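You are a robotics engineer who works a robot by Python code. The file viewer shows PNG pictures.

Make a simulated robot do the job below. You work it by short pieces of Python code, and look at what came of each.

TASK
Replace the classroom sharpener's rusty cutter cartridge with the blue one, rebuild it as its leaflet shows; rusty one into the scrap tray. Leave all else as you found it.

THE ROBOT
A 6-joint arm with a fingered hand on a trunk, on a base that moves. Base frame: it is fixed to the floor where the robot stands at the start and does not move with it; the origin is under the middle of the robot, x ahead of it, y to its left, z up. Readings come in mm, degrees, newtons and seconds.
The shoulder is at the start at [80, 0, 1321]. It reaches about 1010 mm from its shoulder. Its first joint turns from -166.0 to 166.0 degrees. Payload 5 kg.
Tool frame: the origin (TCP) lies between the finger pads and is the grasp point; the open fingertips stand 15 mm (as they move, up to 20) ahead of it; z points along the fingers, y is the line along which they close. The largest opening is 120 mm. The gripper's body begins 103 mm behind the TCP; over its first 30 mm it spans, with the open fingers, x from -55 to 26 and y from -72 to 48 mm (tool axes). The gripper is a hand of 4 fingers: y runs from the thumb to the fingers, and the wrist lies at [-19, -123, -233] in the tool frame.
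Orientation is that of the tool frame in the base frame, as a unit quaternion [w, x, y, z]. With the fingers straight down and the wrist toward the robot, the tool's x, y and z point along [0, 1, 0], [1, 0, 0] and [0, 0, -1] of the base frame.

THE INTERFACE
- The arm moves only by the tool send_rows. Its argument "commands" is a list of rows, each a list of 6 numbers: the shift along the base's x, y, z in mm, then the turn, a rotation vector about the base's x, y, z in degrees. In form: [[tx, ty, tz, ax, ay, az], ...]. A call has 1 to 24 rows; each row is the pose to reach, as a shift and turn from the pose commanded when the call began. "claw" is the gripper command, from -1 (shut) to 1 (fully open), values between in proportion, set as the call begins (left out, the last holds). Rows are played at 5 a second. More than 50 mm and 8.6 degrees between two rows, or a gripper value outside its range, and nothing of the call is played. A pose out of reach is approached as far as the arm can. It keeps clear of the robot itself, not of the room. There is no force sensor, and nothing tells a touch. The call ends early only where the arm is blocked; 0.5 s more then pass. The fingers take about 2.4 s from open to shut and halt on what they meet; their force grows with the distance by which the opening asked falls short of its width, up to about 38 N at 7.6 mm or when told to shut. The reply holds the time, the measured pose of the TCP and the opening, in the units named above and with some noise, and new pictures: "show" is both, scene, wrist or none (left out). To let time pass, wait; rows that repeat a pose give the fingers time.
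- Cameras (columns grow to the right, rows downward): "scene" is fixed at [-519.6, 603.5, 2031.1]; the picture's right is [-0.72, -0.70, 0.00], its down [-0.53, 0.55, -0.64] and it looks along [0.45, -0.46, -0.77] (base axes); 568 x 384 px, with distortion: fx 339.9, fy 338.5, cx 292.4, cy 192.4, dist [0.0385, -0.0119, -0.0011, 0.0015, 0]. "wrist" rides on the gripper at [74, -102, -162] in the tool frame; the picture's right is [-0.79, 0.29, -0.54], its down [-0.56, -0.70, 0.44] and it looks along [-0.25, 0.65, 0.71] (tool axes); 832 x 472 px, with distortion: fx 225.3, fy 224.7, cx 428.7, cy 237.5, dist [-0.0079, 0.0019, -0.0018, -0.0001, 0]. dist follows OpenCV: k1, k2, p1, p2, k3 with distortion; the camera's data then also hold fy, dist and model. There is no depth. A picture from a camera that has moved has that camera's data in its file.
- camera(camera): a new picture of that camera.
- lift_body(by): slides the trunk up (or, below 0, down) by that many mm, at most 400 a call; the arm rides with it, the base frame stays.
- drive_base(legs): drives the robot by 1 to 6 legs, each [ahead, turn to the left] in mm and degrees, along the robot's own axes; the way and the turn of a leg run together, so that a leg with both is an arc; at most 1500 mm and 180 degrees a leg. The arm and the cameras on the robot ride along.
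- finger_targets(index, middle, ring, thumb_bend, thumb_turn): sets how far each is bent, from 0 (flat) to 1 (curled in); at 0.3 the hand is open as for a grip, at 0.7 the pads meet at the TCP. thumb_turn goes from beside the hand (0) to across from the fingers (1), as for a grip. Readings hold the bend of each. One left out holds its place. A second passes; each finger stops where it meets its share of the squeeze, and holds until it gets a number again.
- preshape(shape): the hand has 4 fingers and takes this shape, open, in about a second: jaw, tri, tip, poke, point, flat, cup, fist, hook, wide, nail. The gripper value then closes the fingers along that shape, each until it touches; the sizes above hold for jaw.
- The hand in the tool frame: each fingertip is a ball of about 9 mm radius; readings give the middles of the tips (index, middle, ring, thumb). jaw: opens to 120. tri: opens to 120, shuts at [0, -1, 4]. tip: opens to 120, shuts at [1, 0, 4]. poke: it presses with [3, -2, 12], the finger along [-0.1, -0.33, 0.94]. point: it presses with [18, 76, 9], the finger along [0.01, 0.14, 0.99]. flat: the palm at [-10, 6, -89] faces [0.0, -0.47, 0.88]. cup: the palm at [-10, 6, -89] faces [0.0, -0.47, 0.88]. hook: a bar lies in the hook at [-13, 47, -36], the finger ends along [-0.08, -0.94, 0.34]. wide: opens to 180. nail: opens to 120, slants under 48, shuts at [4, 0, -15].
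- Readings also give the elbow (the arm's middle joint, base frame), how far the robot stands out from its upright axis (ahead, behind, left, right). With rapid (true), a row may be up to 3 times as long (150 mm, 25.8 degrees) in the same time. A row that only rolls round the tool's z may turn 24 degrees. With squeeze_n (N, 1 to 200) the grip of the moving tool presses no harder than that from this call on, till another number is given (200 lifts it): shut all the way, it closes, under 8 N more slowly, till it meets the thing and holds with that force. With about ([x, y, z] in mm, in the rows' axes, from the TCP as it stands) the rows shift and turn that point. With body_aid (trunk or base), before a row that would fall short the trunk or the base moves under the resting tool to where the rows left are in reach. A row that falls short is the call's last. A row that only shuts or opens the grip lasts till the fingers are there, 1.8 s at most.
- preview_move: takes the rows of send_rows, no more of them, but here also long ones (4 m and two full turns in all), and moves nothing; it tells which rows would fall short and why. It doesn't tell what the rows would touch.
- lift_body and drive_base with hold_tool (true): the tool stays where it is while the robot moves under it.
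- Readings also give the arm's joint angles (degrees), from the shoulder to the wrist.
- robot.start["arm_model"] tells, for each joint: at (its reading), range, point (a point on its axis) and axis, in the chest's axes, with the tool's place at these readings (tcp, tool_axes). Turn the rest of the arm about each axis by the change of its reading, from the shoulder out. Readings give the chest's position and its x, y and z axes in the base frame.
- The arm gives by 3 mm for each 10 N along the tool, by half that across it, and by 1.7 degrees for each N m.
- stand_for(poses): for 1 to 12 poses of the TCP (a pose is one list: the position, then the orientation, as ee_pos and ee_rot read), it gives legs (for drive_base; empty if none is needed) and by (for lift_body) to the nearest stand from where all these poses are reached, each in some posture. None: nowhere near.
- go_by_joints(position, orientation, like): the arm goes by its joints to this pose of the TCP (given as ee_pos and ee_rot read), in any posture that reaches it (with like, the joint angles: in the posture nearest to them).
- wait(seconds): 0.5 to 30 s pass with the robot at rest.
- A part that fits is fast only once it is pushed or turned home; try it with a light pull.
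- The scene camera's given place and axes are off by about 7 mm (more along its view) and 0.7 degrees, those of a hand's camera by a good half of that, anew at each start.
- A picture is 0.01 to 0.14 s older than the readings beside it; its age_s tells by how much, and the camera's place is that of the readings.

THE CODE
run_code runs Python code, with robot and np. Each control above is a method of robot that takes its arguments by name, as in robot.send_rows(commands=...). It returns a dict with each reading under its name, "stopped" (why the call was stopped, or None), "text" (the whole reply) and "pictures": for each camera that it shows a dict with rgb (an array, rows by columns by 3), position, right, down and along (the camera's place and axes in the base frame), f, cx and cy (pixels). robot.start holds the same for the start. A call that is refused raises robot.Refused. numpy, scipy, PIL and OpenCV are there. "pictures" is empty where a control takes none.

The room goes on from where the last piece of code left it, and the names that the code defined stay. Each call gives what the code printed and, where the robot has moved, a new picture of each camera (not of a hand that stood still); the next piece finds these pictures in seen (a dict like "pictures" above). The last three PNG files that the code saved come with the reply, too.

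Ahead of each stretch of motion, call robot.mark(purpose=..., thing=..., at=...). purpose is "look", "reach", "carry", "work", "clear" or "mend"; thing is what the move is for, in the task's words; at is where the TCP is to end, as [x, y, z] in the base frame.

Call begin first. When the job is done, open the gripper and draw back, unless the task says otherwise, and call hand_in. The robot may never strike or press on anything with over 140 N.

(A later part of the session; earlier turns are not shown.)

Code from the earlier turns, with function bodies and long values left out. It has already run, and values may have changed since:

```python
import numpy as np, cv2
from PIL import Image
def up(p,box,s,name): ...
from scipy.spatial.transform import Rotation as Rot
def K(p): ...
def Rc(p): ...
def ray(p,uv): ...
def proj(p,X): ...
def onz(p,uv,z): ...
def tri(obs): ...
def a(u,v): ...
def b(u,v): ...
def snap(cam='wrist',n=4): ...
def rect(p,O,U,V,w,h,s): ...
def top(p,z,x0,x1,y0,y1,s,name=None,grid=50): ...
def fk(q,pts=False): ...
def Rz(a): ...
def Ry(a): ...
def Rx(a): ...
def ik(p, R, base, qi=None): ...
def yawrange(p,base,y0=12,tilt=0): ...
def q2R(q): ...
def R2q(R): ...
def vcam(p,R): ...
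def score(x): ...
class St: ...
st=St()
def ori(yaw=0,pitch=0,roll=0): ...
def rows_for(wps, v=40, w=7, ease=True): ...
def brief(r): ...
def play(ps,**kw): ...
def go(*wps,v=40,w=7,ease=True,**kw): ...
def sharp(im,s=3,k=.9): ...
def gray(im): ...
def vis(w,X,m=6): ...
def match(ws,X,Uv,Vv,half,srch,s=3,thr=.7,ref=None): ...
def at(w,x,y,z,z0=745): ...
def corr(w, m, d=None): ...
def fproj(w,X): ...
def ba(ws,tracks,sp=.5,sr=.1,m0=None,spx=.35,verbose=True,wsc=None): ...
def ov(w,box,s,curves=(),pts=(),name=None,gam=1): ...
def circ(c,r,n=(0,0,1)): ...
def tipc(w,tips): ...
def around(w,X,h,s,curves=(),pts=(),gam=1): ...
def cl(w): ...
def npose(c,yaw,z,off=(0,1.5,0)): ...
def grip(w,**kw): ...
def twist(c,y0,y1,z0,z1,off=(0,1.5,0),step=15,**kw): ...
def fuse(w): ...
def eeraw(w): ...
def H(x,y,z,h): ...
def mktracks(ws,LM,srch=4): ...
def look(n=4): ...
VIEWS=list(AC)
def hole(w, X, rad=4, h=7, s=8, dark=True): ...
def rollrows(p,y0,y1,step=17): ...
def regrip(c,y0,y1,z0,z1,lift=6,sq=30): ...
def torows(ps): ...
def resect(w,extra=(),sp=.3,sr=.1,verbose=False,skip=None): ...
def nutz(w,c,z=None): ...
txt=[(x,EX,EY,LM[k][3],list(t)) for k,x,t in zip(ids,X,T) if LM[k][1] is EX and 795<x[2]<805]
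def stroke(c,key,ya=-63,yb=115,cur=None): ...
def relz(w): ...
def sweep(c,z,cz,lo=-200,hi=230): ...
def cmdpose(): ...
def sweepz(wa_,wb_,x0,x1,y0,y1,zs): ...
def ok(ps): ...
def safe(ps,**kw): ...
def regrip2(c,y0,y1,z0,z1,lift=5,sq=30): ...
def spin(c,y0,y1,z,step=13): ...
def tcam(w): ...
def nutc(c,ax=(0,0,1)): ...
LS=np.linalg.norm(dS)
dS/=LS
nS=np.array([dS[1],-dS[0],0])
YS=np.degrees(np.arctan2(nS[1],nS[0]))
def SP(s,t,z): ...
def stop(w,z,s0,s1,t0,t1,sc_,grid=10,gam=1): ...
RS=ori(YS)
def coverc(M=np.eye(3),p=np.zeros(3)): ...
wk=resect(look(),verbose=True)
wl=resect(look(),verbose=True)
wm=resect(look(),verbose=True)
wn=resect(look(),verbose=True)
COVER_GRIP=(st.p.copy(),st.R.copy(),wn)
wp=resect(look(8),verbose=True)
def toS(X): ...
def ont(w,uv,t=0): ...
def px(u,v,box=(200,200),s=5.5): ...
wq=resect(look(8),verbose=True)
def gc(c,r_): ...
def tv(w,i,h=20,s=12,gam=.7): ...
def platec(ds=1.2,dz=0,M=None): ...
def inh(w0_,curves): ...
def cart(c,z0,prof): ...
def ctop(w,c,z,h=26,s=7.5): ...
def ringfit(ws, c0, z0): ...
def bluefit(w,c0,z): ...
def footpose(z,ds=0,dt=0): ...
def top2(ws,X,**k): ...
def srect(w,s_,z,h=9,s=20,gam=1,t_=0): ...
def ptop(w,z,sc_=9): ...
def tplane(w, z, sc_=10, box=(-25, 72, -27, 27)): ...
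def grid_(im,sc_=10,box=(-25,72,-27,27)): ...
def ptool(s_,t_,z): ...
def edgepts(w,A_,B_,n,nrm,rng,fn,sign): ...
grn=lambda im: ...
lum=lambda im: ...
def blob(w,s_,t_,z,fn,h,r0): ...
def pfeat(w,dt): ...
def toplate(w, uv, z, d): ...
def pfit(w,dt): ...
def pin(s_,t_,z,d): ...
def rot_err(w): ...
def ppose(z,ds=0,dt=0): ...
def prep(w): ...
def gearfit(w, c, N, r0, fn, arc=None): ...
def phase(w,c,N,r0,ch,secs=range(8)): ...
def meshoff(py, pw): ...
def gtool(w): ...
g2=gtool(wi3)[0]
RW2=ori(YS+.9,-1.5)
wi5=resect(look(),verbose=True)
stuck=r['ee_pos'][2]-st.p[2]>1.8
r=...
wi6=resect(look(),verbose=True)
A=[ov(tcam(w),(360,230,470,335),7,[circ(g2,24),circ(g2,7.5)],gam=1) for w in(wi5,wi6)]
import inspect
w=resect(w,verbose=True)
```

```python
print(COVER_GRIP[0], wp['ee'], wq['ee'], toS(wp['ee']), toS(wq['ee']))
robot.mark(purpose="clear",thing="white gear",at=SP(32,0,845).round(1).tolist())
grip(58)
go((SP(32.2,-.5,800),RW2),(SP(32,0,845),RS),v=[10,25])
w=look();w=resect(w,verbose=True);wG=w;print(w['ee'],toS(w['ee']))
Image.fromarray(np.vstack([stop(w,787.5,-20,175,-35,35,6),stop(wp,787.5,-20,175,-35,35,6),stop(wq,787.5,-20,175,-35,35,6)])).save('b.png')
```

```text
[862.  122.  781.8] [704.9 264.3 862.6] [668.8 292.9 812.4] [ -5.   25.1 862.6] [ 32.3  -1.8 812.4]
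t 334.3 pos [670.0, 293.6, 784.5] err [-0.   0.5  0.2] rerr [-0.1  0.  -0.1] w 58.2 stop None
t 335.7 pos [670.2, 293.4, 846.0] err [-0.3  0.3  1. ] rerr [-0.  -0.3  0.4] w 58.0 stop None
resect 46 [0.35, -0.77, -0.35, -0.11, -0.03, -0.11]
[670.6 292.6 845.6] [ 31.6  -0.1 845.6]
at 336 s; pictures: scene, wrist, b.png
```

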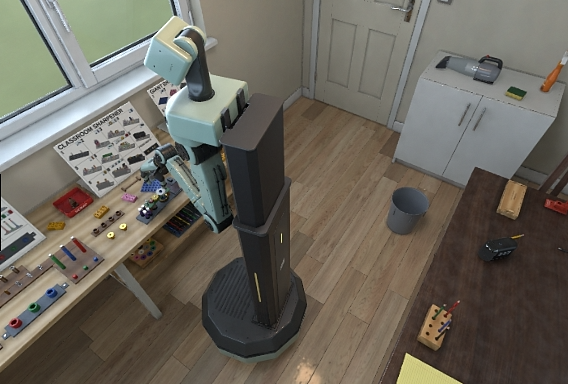

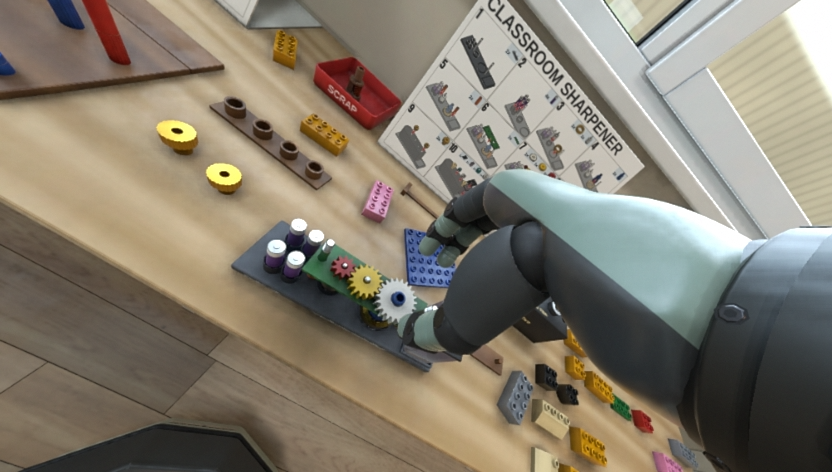

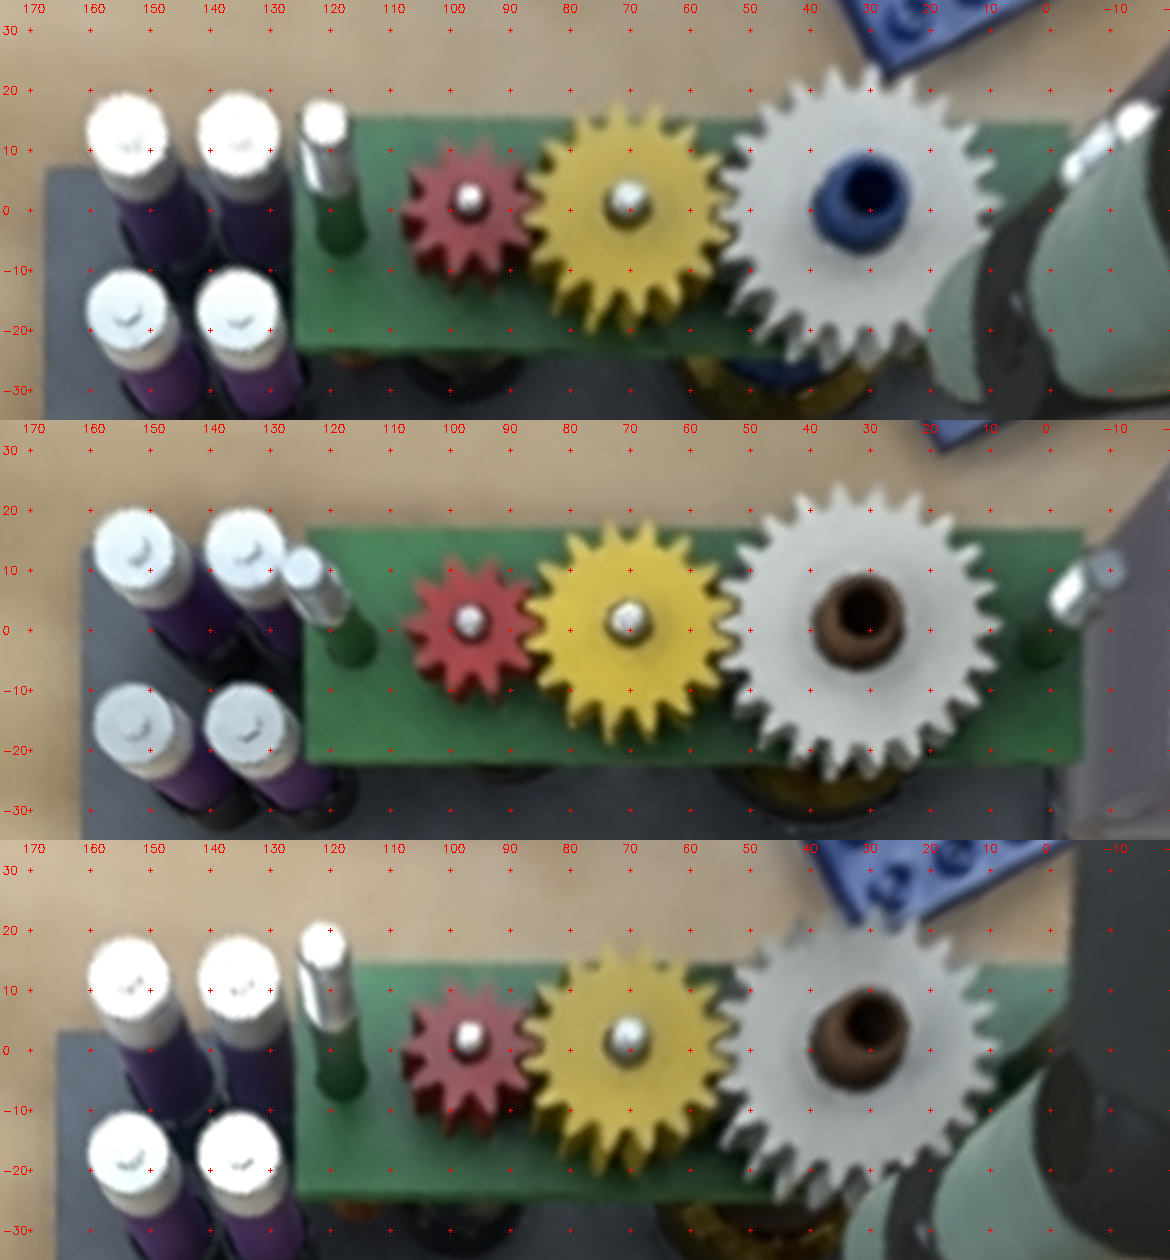

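```python
pc,Rc=COVER_GRIP[0],COVER_GRIP[1]
ps=rows_for([(np.array([760,212,860.]),ori(13)),(pc+[0,0,60],Rc),(pc,Rc)])
print(ok(ps),len(ps))
print(robot.preview_move(commands=torows(ps))['text'][:600])
Image.fromarray(np.vstack([wn['rgb'],wk['rgb']])).save('a.png')
print(wn['ee'],wk['ee'],wl['ee'],wm['ee'],wn['tips'],wk['tips'])
for i,v in enumerate(VIEWS): print(i,np.round(v['ee'],0),end='; ')
```

```text
True 9
every row is in reach
fingertips at the last pose, as now bent (base frame): [[898.0, 139.0, 776.0], [902.0, 117.0, 777.0], [860.0, 88.0, 848.0], [824.0, 115.0, 777.0]]
[862.2 122.7 782.1] [656.9 341.7 788.5] [656.6 341.5 811.8] [656.2 340.5 895.8] [[11.5, 33.8, 5.2], [-11.6, 33.7, 5.0], [-32.8, -5.3, -78.8], [-0.7, -37.1, 3.3]] [[11.5, 33.8, 5.2], [-11.6, 33.7, 5.0], [-33.5, -7.8, -72.2], [-0.7, -37.1, 3.3]]
0 [595. -19. 900.]; 1 [ 714.  444. 1001.]; 2 [829. 186. 949.]; 3 [671. 262. 894.]; 4 [643. 372. 872.]; 5 [646. 378. 825.]; 6 [646. 378. 824.]; 7 [644. 379. 824.]; 8 [647. 374. 825.]; 9 [647. 374. 825.]; 10 [645. 378. 826.]; 11 [647. 375. 828.]; 12 [647. 376. 828.]; 13 [648. 375. 829.]; 14 [646. 375. 830.]; 15 [646. 375. 830.]; 16 [648. 375. 832.]; 17 [647. 376. 833.]; 18 [648. 376. 832.]; 19 [649. 375. 854.]; 20 [644. 514. 746.]; 21 [643. 515. 799.]; 22 [681. 263. 828.]; 23 [680. 261. 829.]; 24 [679. 260. 830.]; 25 [681. 260. 831.]; 26 [680. 260. 832.]; 27 [680. 262. 834.]; 28 [682. 261. 839.]; 29 [682. 260. 859.]; 30 [639. 565. 830.]; 31 [656. 342. 789.]; 32 [657. 342. 788.]; 33 [656. 341. 812.]; 34 [656. 340. 896.]; 35 [862. 122. 782.]; 36 [861. 123. 838.]; 37 [705. 264. 863.]; 38 [668. 293. 813.]; 39 [669. 294. 790.]; 40 [670. 294. 790.]; 41 [668. 293. 792.]; 42 [670. 293. 841.]; 43 [744. 491. 754.]; 44 [712. 468. 763.]; 45 [712. 468. 763.]; 46 [709. 466.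 726.]; 47 [709. 466. 717.]; 48 [710. 466. 714.]; 49 [709. 467. 749.]; 50 [742. 491. 734.]; 51 [742. 491. 731.]; 52 [742. 491. 729.]; 53 [730. 470. 819.]; 54 [661. 324. 841.]; 55 [662. 324. 778.]; 56 [662. 324. 778.]; 57 [662. 325. 783.]; 58 [661. 324. 836.]; 59 [723. 595. 750.]; 60 [722. 595. 743.]; 61 [722. 596. 743.]; 62 [722. 594. 790.]; 63 [688. 277. 845.]; 64 [668. 294. 788.]; 65 [669. 292. 786.]; 66 [669. 293. 793.]; 67 [668. 292. 843.]; 68 [930. 611. 787.]; 69 [922. 610. 834.]; 70 [656. 120. 776.]; 71 [656. 120. 776.]; 72 [665. 292. 809.]; 73 [667. 295. 803.]; 74 [668. 294. 787.]; 75 [667. 295. 785.]; 76 [667. 294. 843.]; 77 [722. 595. 745.]; 78 [722. 595. 745.]; 79 [723. 596. 754.]; 80 [661. 325. 824.]; 81 [663. 324. 818.]; 82 [662. 323. 811.]; 83 [662. 323. 785.]; 84 [661. 323. 778.]; 85 [675. 308. 841.]; 86 [743. 494. 750.]; 87 [741. 493. 747.]; 88 [741. 492. 759.]; 89 [670. 292. 805.]; 90 [670. 293. 796.]; 91 [670. 292. 789.]; 92 [670. 292. 789.]; 93 [670. 293. 785.]; 94 [670. 293. 846.];
at 336 s; pictures: scene, wrist, a.png
```

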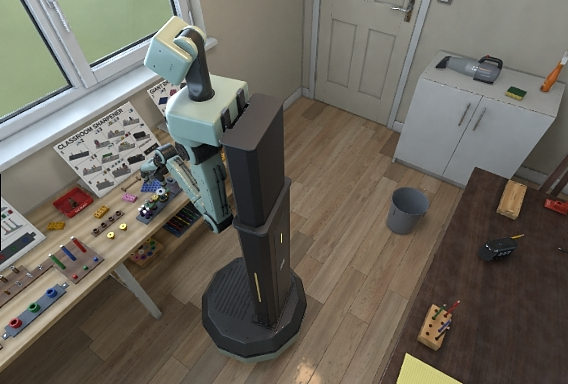

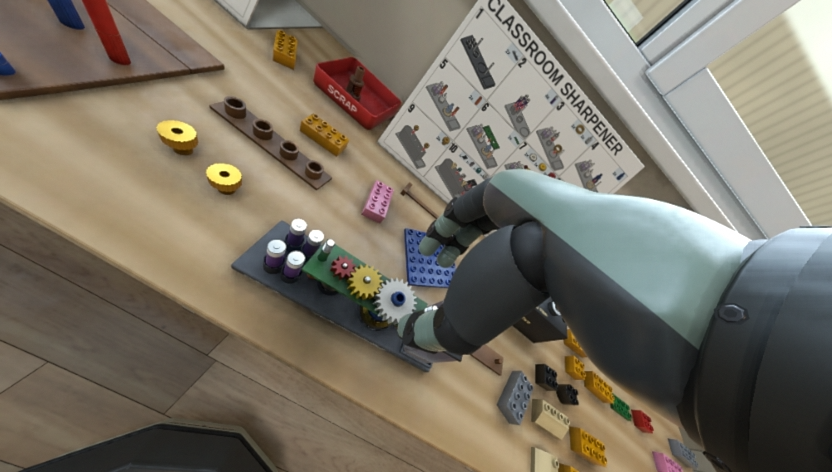

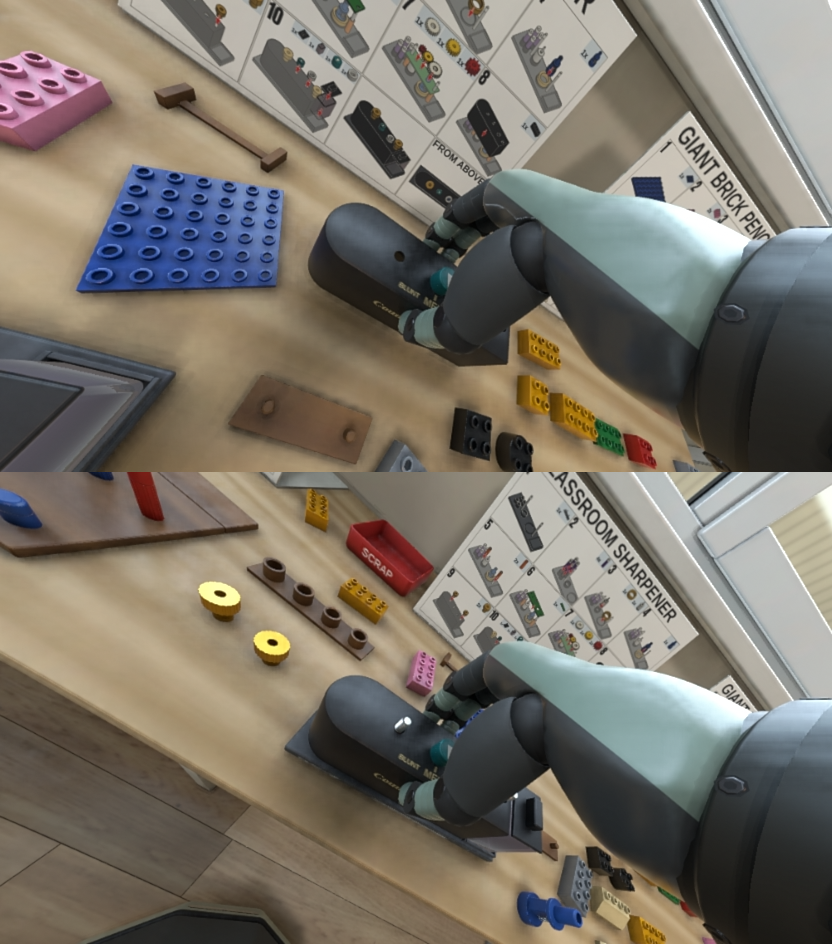

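```python
robot.mark(purpose="reach",thing="cover",at=pc.round(1).tolist())
go((np.array([760,212,852.]),ori(13)),(pc+[0,0,56],Rc),claw=cl(76))
w=look();w=resect(w,verbose=True);print(w['ee'],VIEWS[36]['ee'])
M=Rc@RS.T;cvs=coverc(M,wn['ee']-M@wk['ee'])
bx=np.array([270,170,560,380])
Image.fromarray(np.vstack([ov(w,bx,3,cvs,gam=.7),ov(VIEWS[36],bx,3,cvs,gam=.7)])).save('a.png')
```

```text
t 337.8 pos [862.1, 122.5, 837.8] err [0.1 0.5 0. ] rerr [-0.   0.2  0.1] w 73.5 stop None
Traceback (most recent call last):
  File "code106", line 3, in <module>
    w=look();w=resect(w,verbose=True);print(w['ee'],VIEWS[36]['ee'])
  File "code22", line 5, in look
    w=corr(eeraw(p),MOUNT);VIEWS.append(w);return w
  File "code14", line 4, in corr
    M=Rc(w['raw']).T if 'raw' in w else Rc(w).T
      ~~^^^^^^^^^^
TypeError: 'numpy.ndarray' object is not callable
at 338 s; pictures: scene, wrist
```

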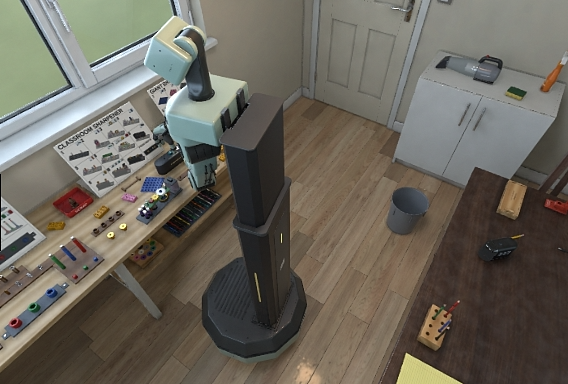

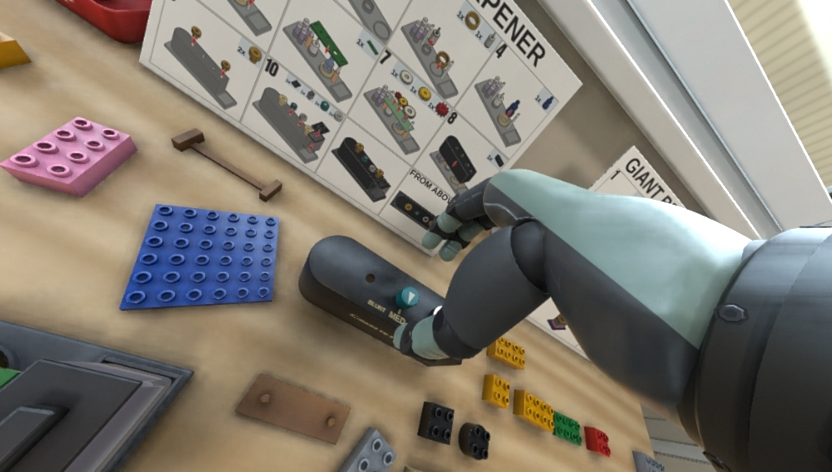

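```python
RCV=Rc.copy()
import linecache,re
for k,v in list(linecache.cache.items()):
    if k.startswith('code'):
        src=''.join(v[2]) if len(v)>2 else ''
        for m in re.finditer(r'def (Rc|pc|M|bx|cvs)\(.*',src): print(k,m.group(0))
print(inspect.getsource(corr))
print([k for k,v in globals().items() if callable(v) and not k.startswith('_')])
```

```text
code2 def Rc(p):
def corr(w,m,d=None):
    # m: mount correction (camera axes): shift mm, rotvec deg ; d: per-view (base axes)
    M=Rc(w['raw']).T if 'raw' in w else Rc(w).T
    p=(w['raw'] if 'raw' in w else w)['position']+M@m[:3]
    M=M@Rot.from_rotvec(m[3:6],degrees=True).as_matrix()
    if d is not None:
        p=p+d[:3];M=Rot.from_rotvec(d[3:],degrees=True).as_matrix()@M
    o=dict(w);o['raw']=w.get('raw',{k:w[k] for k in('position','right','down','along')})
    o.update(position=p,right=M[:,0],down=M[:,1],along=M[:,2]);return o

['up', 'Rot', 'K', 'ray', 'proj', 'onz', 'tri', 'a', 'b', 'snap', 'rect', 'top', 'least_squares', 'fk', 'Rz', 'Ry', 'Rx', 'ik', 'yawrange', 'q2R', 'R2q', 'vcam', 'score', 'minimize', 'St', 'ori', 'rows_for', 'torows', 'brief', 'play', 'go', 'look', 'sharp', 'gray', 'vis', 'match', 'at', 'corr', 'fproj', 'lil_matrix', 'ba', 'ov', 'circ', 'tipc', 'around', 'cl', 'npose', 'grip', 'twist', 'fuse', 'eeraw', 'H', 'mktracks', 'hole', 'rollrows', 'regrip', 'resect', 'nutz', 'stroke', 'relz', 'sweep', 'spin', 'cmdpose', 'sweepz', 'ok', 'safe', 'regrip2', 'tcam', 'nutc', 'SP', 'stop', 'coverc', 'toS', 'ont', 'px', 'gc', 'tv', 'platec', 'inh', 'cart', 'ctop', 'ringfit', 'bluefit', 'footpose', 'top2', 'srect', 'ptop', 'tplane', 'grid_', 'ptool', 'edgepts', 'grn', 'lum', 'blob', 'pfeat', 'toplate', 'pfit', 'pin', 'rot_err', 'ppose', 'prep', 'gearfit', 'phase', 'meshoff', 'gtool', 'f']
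at 338 s; pictures: none, as the robot has not moved
```

```python
src=''.join(linecache.cache['code2'][2]);i=src.index('def Rc(');j=src.index('\ndef ',i+5);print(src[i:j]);exec(src[i:j])
w=look();w=resect(w,verbose=True);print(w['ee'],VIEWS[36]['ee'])
Mc=RCV@RS.T;cvs=coverc(Mc,wn['ee']-Mc@wk['ee'])
bx=np.array([270,200,560,380])
Image.fromarray(np.vstack([ov(w,bx,3.5,cvs,gam=.7),ov(VIEWS[36],bx,3.5,cvs,gam=.7)])).save('a.png')
```

```text
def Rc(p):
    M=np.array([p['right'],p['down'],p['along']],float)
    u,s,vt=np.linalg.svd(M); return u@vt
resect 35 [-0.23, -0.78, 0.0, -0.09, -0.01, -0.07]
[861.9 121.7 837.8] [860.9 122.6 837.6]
at 338 s; pictures: a.png
```

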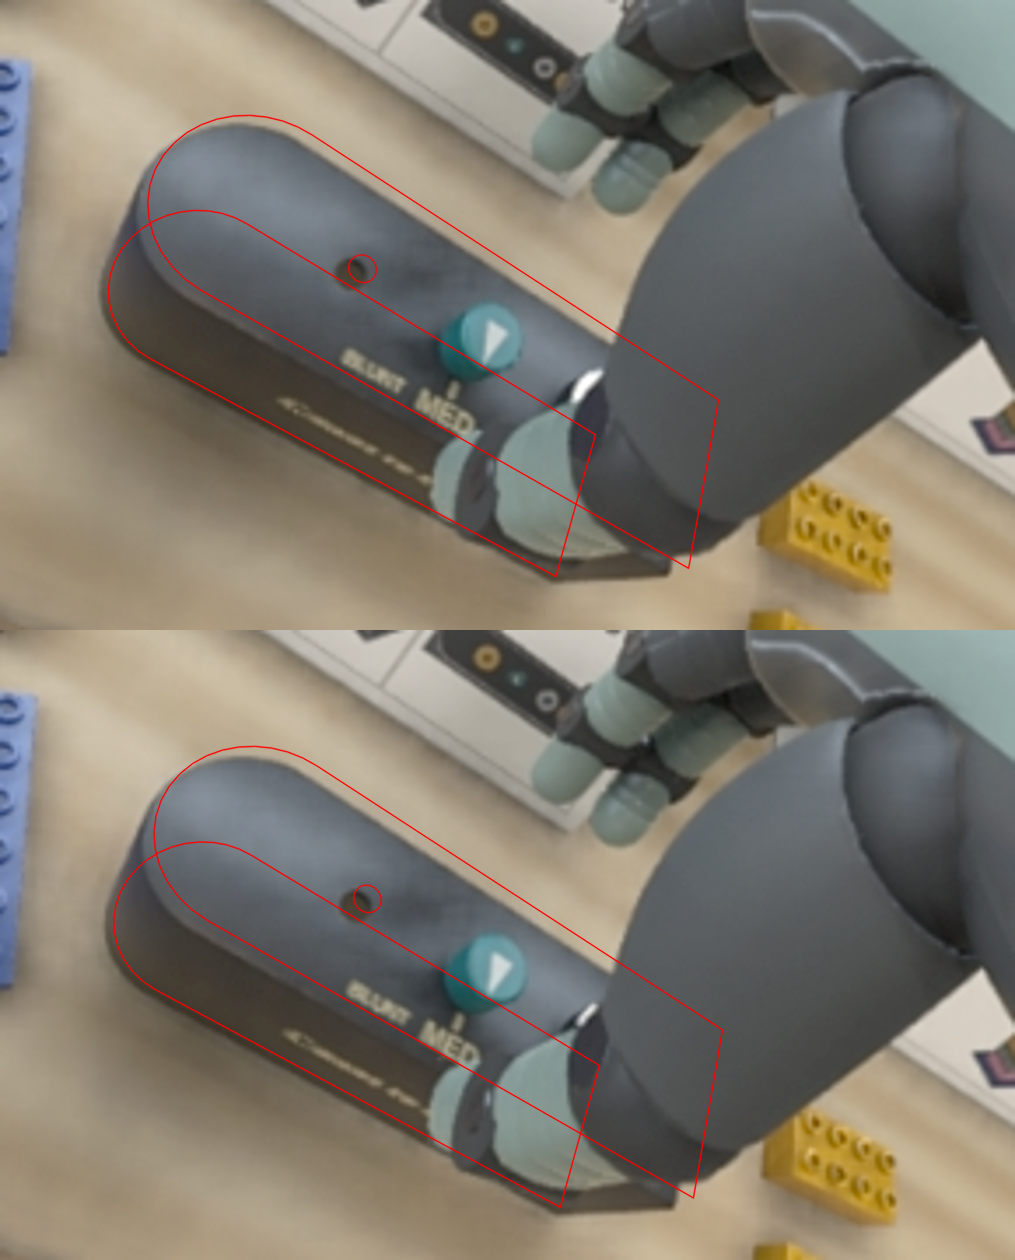

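```python
wc0=w
print(len(txt),[np.round(toS(t[0]),1).tolist() for t in txt], [t[3] for t in txt],[t[4] for t in txt])
hp=Mc@SP(LS,0,800.7)+wn['ee']-Mc@wk['ee'];hp[2]=794.7
for v in (wc0,VIEWS[36],wn):
    h=hole(v,hp-[2,0,0],4,7);print(h,h-hp)
for v in (wk,wl,wm):
    print((v['ee']-wk['ee']).round(1))
```

```text
3 [[75.4, -21.4, 800.8], [59.3, -19.7, 800.7], [106.0, -19.9, 800.7]] [10, 8, 9] [[8, 0, 1, 3, 9], [8, 0, 1, 3, 9], [9, 0, 3, 8]]
[852.5 159.6 794.7] [-3.2  1.2  0. ]
[851.9 159.3 794.7] [-3.8  0.9  0. ]
[855.1 158.  794.7] [-0.6 -0.4  0. ]
[0. 0. 0.]
[-0.3 -0.2 23.3]
[ -0.7  -1.3 107.3]
at 338 s; pictures: none, as the robot has not moved
```

```python
ims=[]
for i in (37,63,70,71,72,85):
    v=VIEWS[i];uv=fproj(v,np.array([[862,122,760.]]))[0];print(i,uv.round())
for i in (70,37):
    v=resect(VIEWS[i]);uv=fproj(v,np.array([[862,122,760.]]))[0]
    bx=np.array([uv[0]-90,uv[1]-60,uv[0]+90,uv[1]+60]).astype(int)
    ims.append(ov(v,bx,5,cvs,gam=.7))
Image.fromarray(np.vstack(ims)).save('a.png')
bx=np.array([280,180,530,380])
Mk=np.eye(3)
Image.fromarray(np.vstack([ov(wn,bx,3.5,cvs,gam=.6),ov(wm,bx,3.5,[ (c-wk['ee'])@wk['R']@wm['R'].T+wm['ee'] for c in coverc()],gam=.6)])).save('b.png')
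```

```text
37 [496. 300.]
63 [512. 297.]
70 [486. 199.]
71 [486. 200.]
72 [538. 288.]
85 [527. 303.]
at 338 s; pictures: a.png, b.png
```

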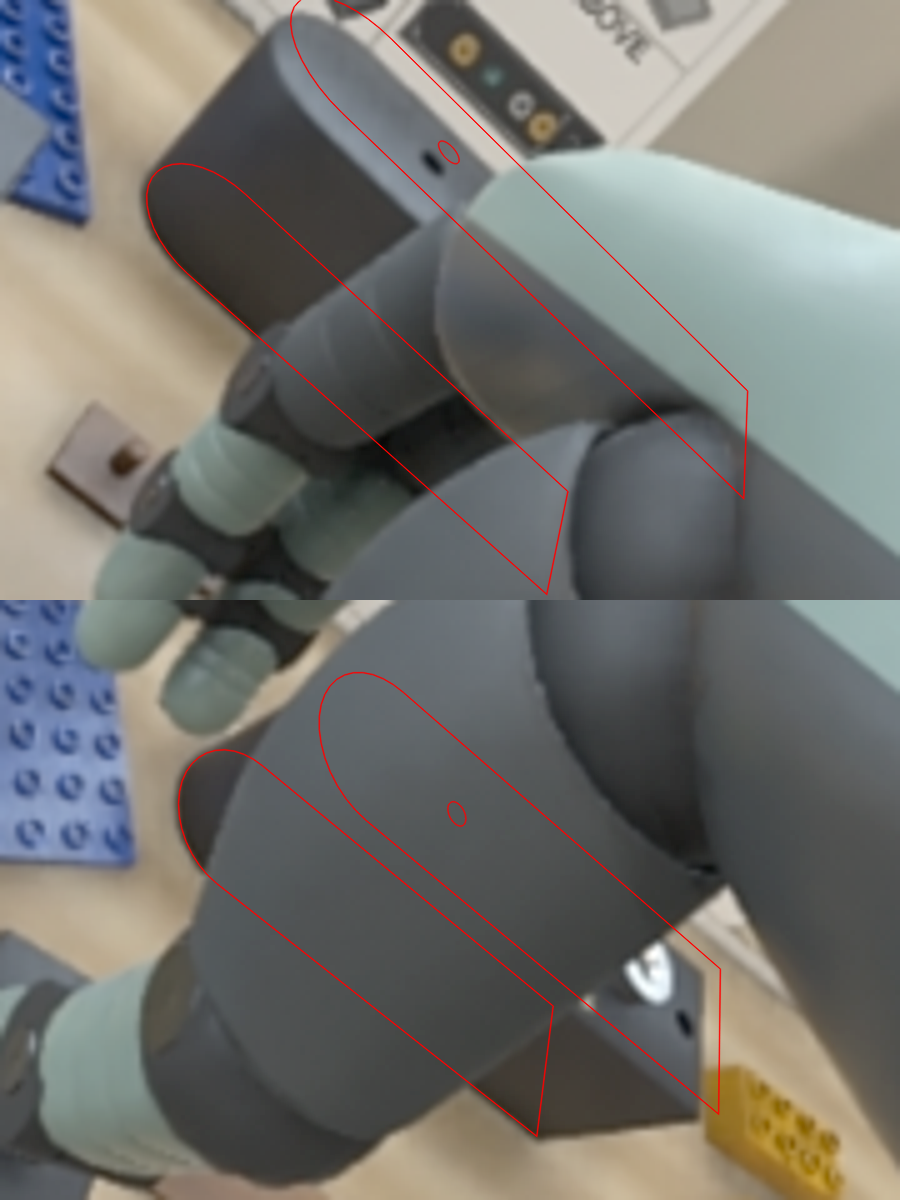

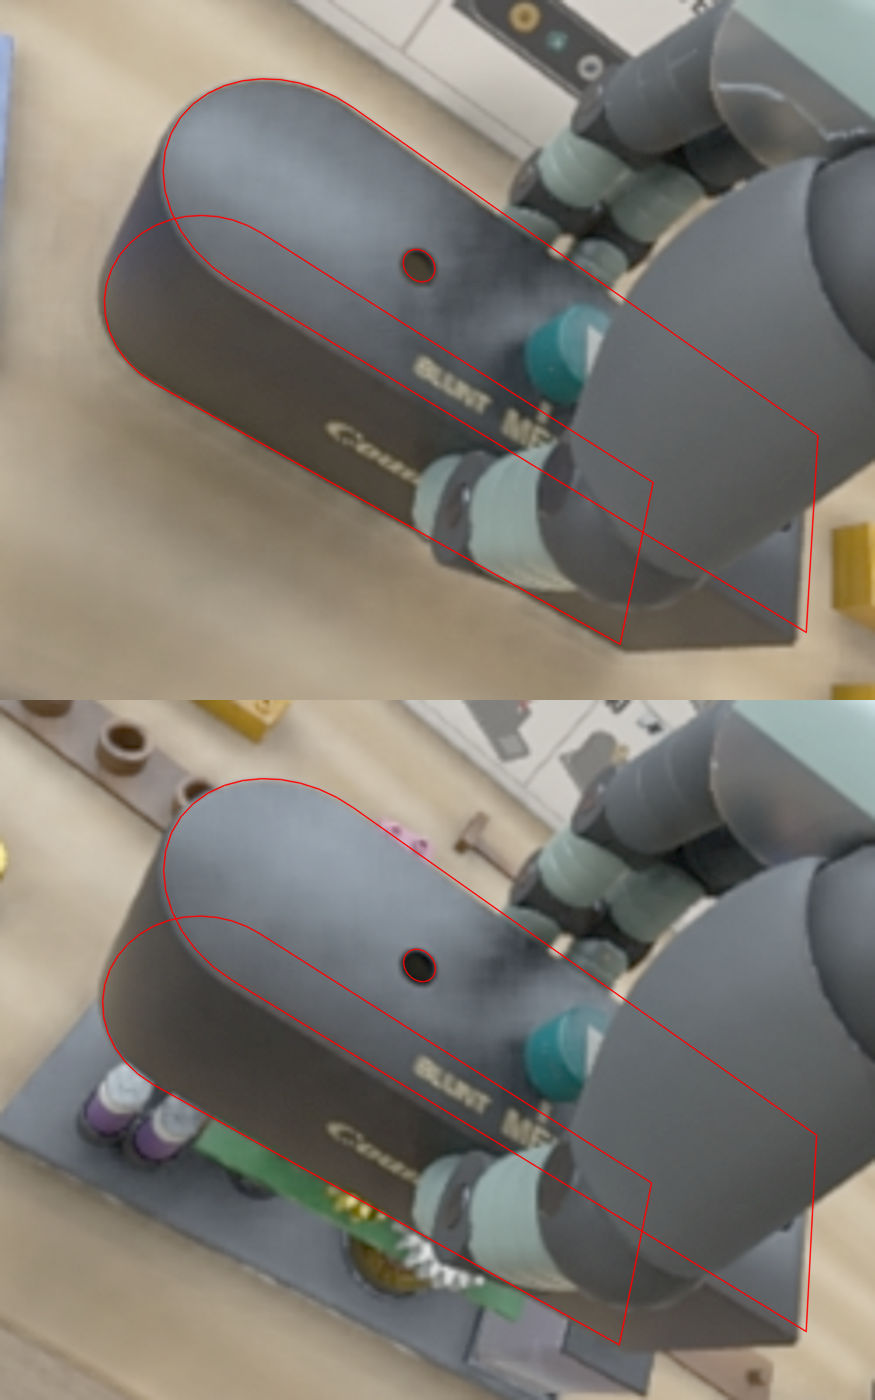

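```python
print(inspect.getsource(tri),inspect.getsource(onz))
v70=resect(VIEWS[70]);v71=resect(VIEWS[71]);v37=resect(VIEWS[37]);v36=resect(VIEWS[36])
for z in (794.7,792,790,789,788,787,786):
    print(z,[hole(v,[854,158,z],4,7).round(1).tolist() for v in (wc0,v36,v70,v71)])
```

```text
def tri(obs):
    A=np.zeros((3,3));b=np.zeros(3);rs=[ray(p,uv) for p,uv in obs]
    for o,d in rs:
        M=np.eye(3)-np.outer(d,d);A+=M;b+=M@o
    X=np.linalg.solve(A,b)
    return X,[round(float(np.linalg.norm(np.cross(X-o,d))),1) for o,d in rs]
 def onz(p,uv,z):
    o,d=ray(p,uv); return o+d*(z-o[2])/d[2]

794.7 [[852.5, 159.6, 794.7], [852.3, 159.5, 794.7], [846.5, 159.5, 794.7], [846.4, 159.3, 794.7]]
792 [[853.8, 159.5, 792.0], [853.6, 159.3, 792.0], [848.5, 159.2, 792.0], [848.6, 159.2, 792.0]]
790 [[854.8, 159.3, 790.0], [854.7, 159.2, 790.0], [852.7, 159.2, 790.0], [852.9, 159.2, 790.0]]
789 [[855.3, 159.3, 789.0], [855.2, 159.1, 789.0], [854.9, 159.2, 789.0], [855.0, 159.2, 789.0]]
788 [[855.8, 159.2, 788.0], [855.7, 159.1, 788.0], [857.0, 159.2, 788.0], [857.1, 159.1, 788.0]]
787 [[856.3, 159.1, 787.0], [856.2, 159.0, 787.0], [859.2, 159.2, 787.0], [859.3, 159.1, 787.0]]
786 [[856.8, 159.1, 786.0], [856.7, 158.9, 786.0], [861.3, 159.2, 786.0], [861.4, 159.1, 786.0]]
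at 338 s; pictures: none, as the robot has not moved
```

```python
ZC=788.8
hl=np.array([855.35,159.2,ZC])
hr0=hl-118.8*(Mc@dS)
hr=hole(v37,hr0,4,7);print(hr0,hr,np.linalg.norm(hl-hr),np.degrees(np.arctan2(-(hl-hr)[0],(hl-hr)[1])))
# lettering
def covfit(w,M0,p0,verbose=True,free=(1,1,1,1,1,1),sig=(3,3,3,1,1,2)):
    # cover pose: X_now = M@X_seated+p
    P=[];Q=[]
    ref=wk_r
    feats=[(SP(106,-19.9,800.7),dS,nS,8),(SP(100,-19.9,800.7),dS,nS,7),(SP(84,-20,800.7),dS,nS,5),(SP(LS,0,800.7),dS,nS,7)]
    return
vv=dict(wc0)
def backto(w,M,p):
    o=dict(w);o.update(position=M.T@(w['position']-p),right=M.T@w['right'],down=M.T@w['down'],along=M.T@w['along']);return o
p0=hl-Mc@SP(LS,0,800.7)
vb=backto(wc0,Mc,p0)
for x,u,v,h,vs in txt:
    for i in (0,1,3):
        t=match([VIEWS[i],vb],x,u,v,h,4,thr=.6,ref=0)
        if 1 in t: print(np.round(toS(x),1),i,(toS(onz(vb,t[1],x[2]))-toS(x)).round(2))
cvs=coverc(Mc,p0)[::2]
Image.fromarray(np.vstack([ov(wc0,np.array([270,200,560,380]),3.5,cvs,gam=.7),ov(v37,np.array([406,240,609,360]),5,cvs+[circ(hr0,4)],gam=.7)])).save('a.png')
```

```text
[876.   42.2 788.8] [876.4  41.3 788.8] 119.72958806474986 10.112196088637543
[106.  -19.9 800.7] 0 [ 0.4 -0.2  0. ]
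[106.  -19.9 800.7] 1 [ 0.5 -0.2  0. ]
[106.  -19.9 800.7] 3 [ 0.5 -0.3  0. ]
at 338 s; pictures: a.png
```

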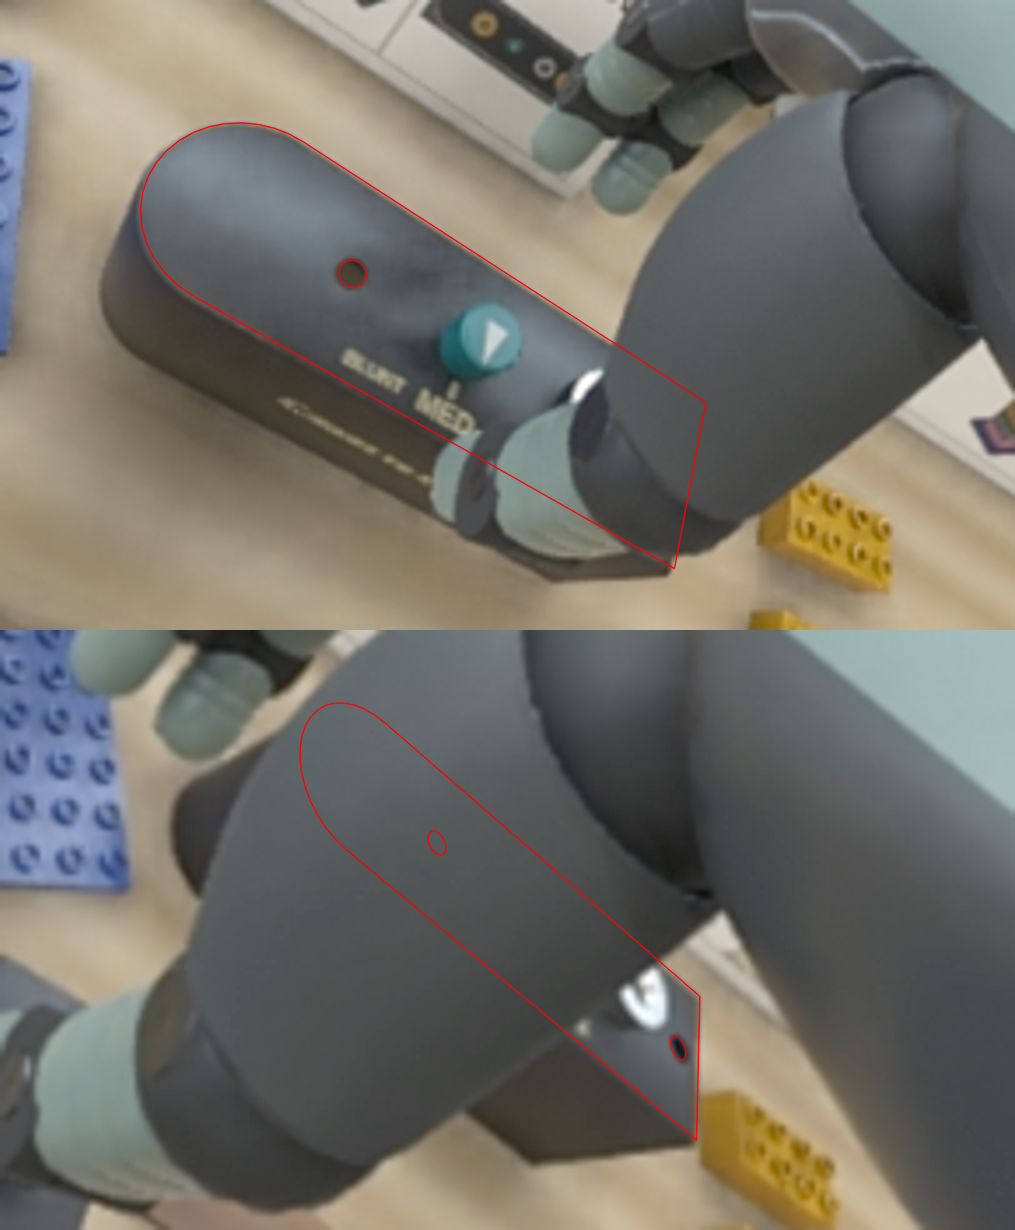

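```python
wk_r=resect(wk);print(wk_r['ee'],toS(wk_r['ee']))
pg=Mc@wk_r['ee']+p0+[0.1,0.2,0];print(pg)
robot.mark(purpose="reach",thing="cover",at=pg.round(1).tolist())
go((pg,RCV),v=22)
play([(st.p.copy(),st.R.copy())],claw=-1,squeeze_n=22)
print(st.r['fingertips'],wk['tips'])
w=look();wc1=w
bx=np.array([280,180,530,380])
cin=inh(wk,coverc()[::2])
Image.fromarray(np.vstack([ov(tcam(w),bx,3.5,cin,gam=.6),ov(tcam(wk),bx,3.5,cin,gam=.6)])).save('b.png')
```

```text
[657.  341.7 788.4] [ 82.5   0.2 788.4]
[862.  123.7 776.5]
t 339.0 pos [863.6, 123.5, 776.6] err [ 1.6 -0.2  0.1] rerr [0.1 0.1 0.1] w 73.5 stop None
t 340.7 pos [863.4, 123.4, 776.6] err [ 1.4 -0.3  0.1] rerr [-0.1  0.1  0.1] w 50.5 stop None
[[11.0, 34.4, 4.6], [-12.3, 34.8, 4.0], [-33.1, -8.0, -71.9], [0.2, -35.7, 3.8]] [[11.5, 33.8, 5.2], [-11.6, 33.7, 5.0], [-33.5, -7.8, -72.2], [-0.7, -37.1, 3.3]]
at 341 s; pictures: scene, wrist, b.png
```

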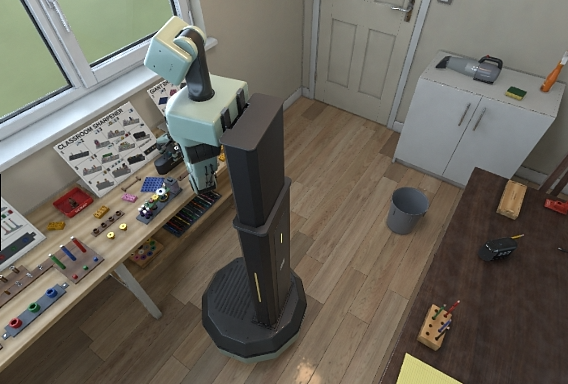

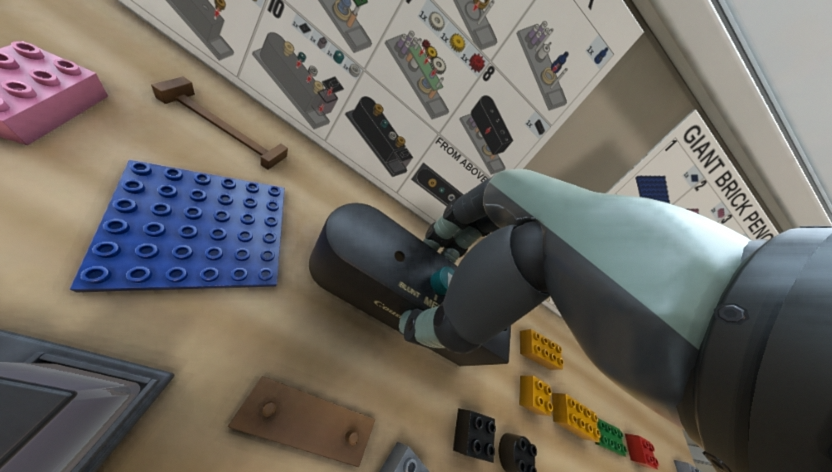

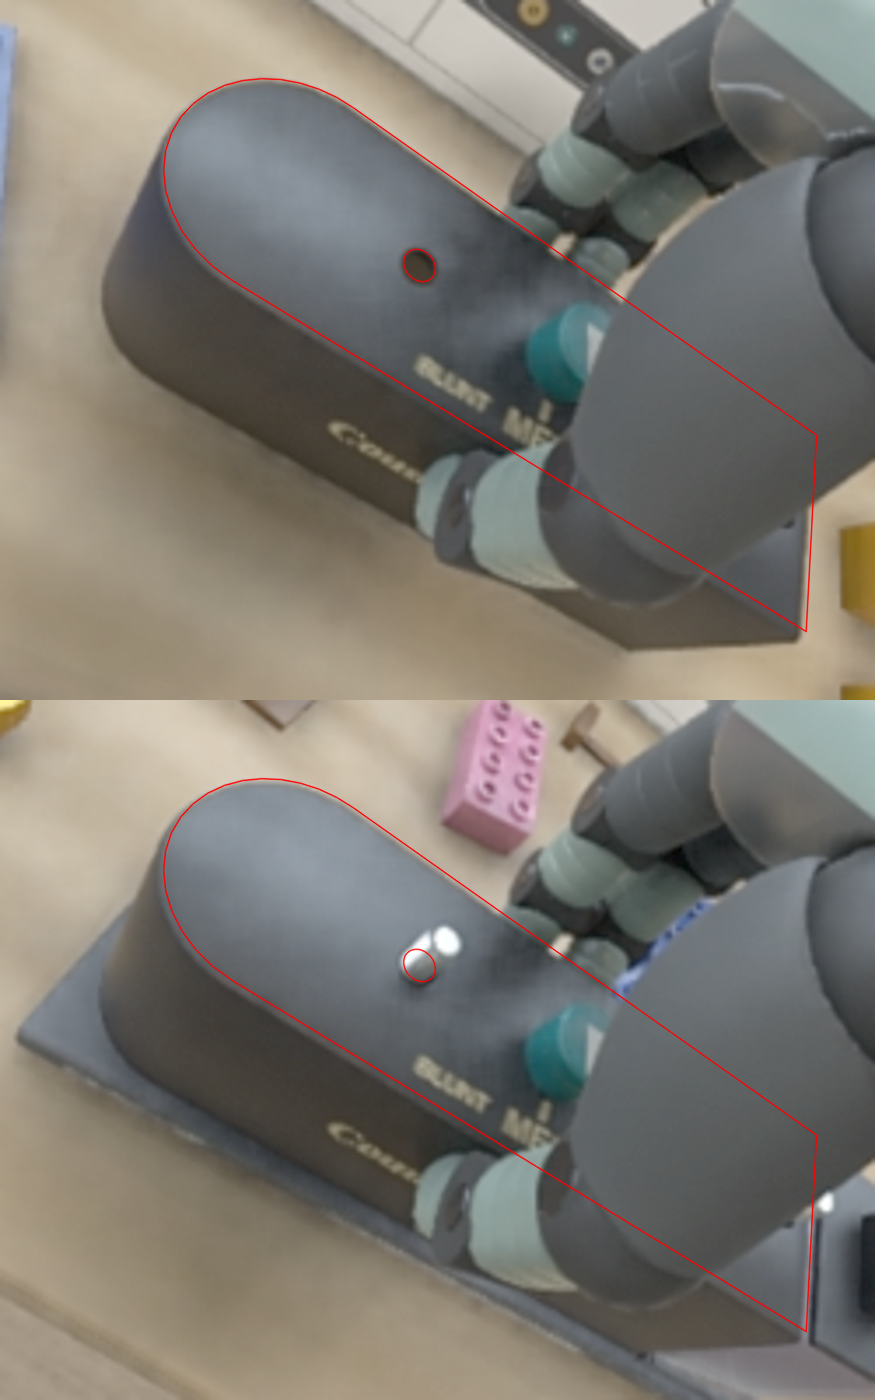

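```python
PS=SP(82.5,0.2,788.4)
robot.mark(purpose="carry",thing="cover",at=PS.round(1).tolist())
ps=rows_for([(pg+[0,0,30],RCV),(np.array([835,150,878.]),RCV),(np.array([690,308,886.]),ori(YS-1)),(PS+[0,0,92],RS)],v=[15,30,35,20])
safe(ps)
w=look();w=resect(w,verbose=True);wc2=w;print(toS(w['ee']),Rot.from_matrix(w['R']@RS.T).as_rotvec(degrees=True).round(2),Rot.from_matrix(wk_r['R']@RS.T).as_rotvec(degrees=True).round(2))
Image.fromarray(np.vstack([ov(tcam(w),bx,3.5,cin,gam=.6),ov(tcam(wm),bx,3.5,cin,gam=.6)])).save('b.png')
```

```text
t 344.1 pos [657.7, 342.6, 880.3] err [ 0.8  0.9 -0.1] rerr [-0.2 -0.1 -0.2] w 50.4 stop None
resect 32 [-0.36, -0.44, -0.14, -0.13, -0.03, -0.05]
[ 82.8   0.7 880.2] [-0.4 -0.1 -0.2] [ 0.  -0.3  0.1]
at 344 s; pictures: scene, wrist, b.png
```

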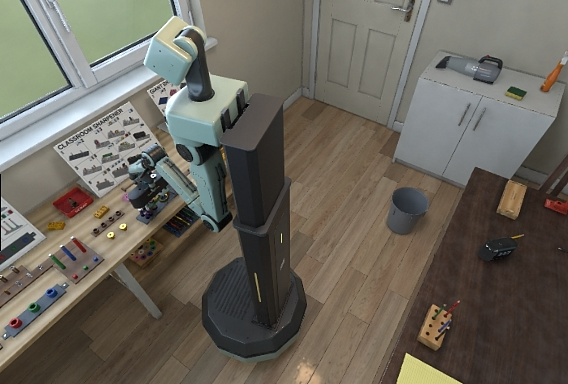

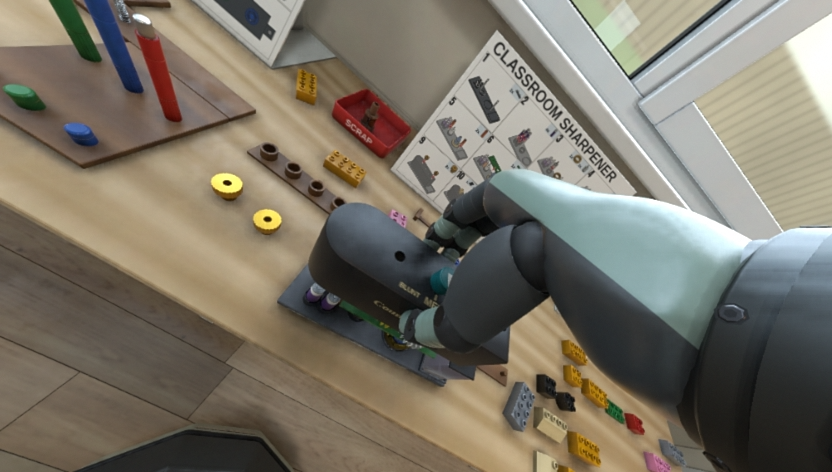

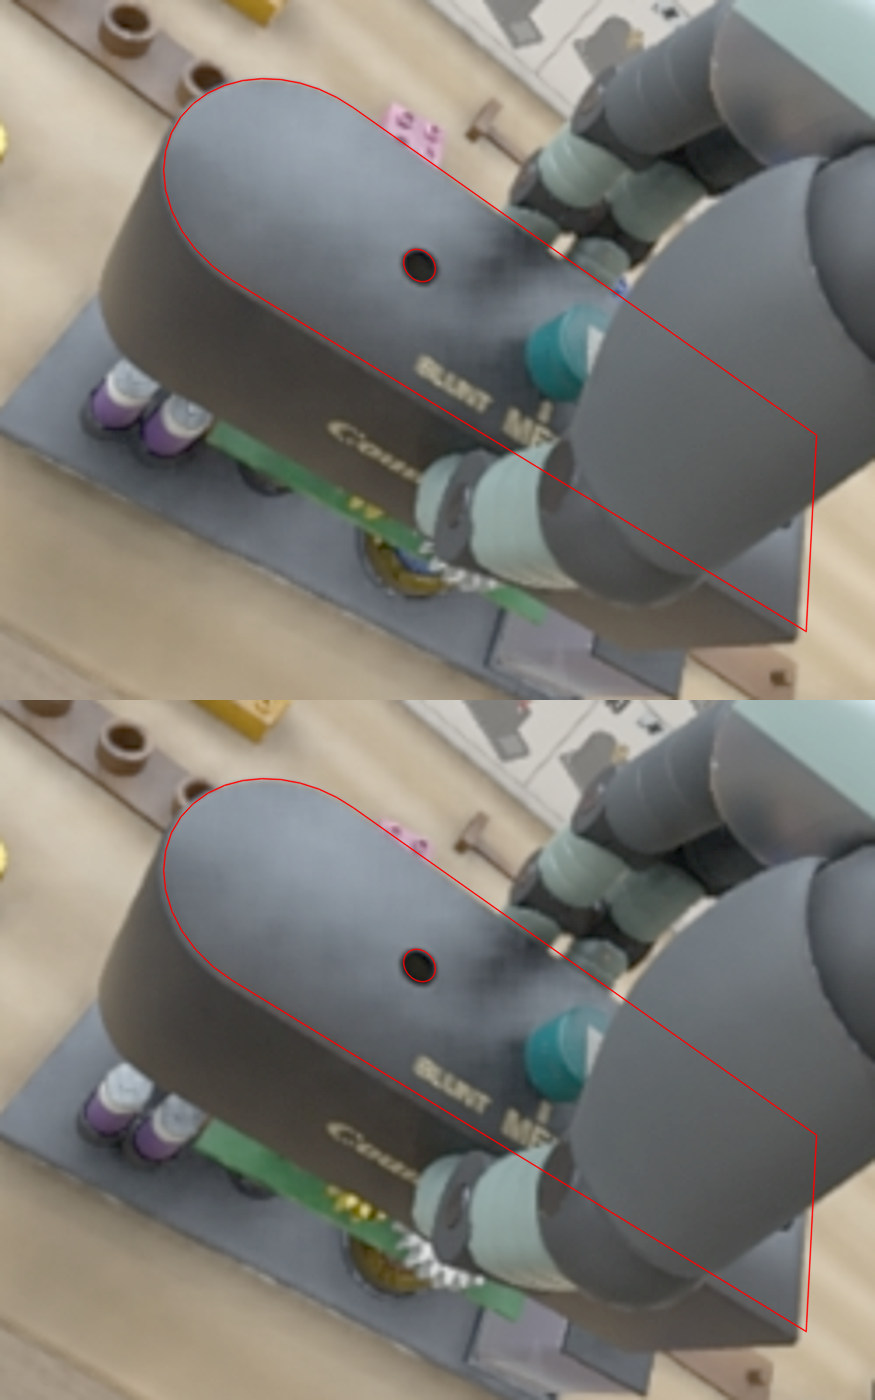

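```python
RC2=Rot.from_rotvec([.3,-.1,.2],degrees=True).as_matrix()@RS
PC=SP(82.3,-0.2,788.4)
go((PC+[0,0,78],RC2),(PC+[0,0,21],RC2),v=[8,7])
w=look();w=resect(w,verbose=True);wc3=w;print(toS(w['ee']),Rot.from_matrix(w['R']@RS.T).as_rotvec(degrees=True).round(2))
wl_r=resect(wl);print(toS(wl_r['ee']))
bx2=np.array([270,180,560,400])
Image.fromarray(np.vstack([ov(tcam(w),bx2,3.2,cin,gam=.6),ov(tcam(wl),bx2,3.2,cin,gam=.6)])).save('b.png')
```

```text
t 346.7 pos [656.3, 341.9, 808.8] err [-0.3  0.5 -0.6] rerr [-0.  -0.3  0.2] w 50.5 stop None
resect 43 [0.94, -0.66, 0.2, -0.12, -0.12, -0.11]
[ 82.    0.4 809. ] [ 0.2 -0.5  0.3]
[ 82.4  -0.  811.5]
at 347 s; pictures: scene, wrist, b.png
```

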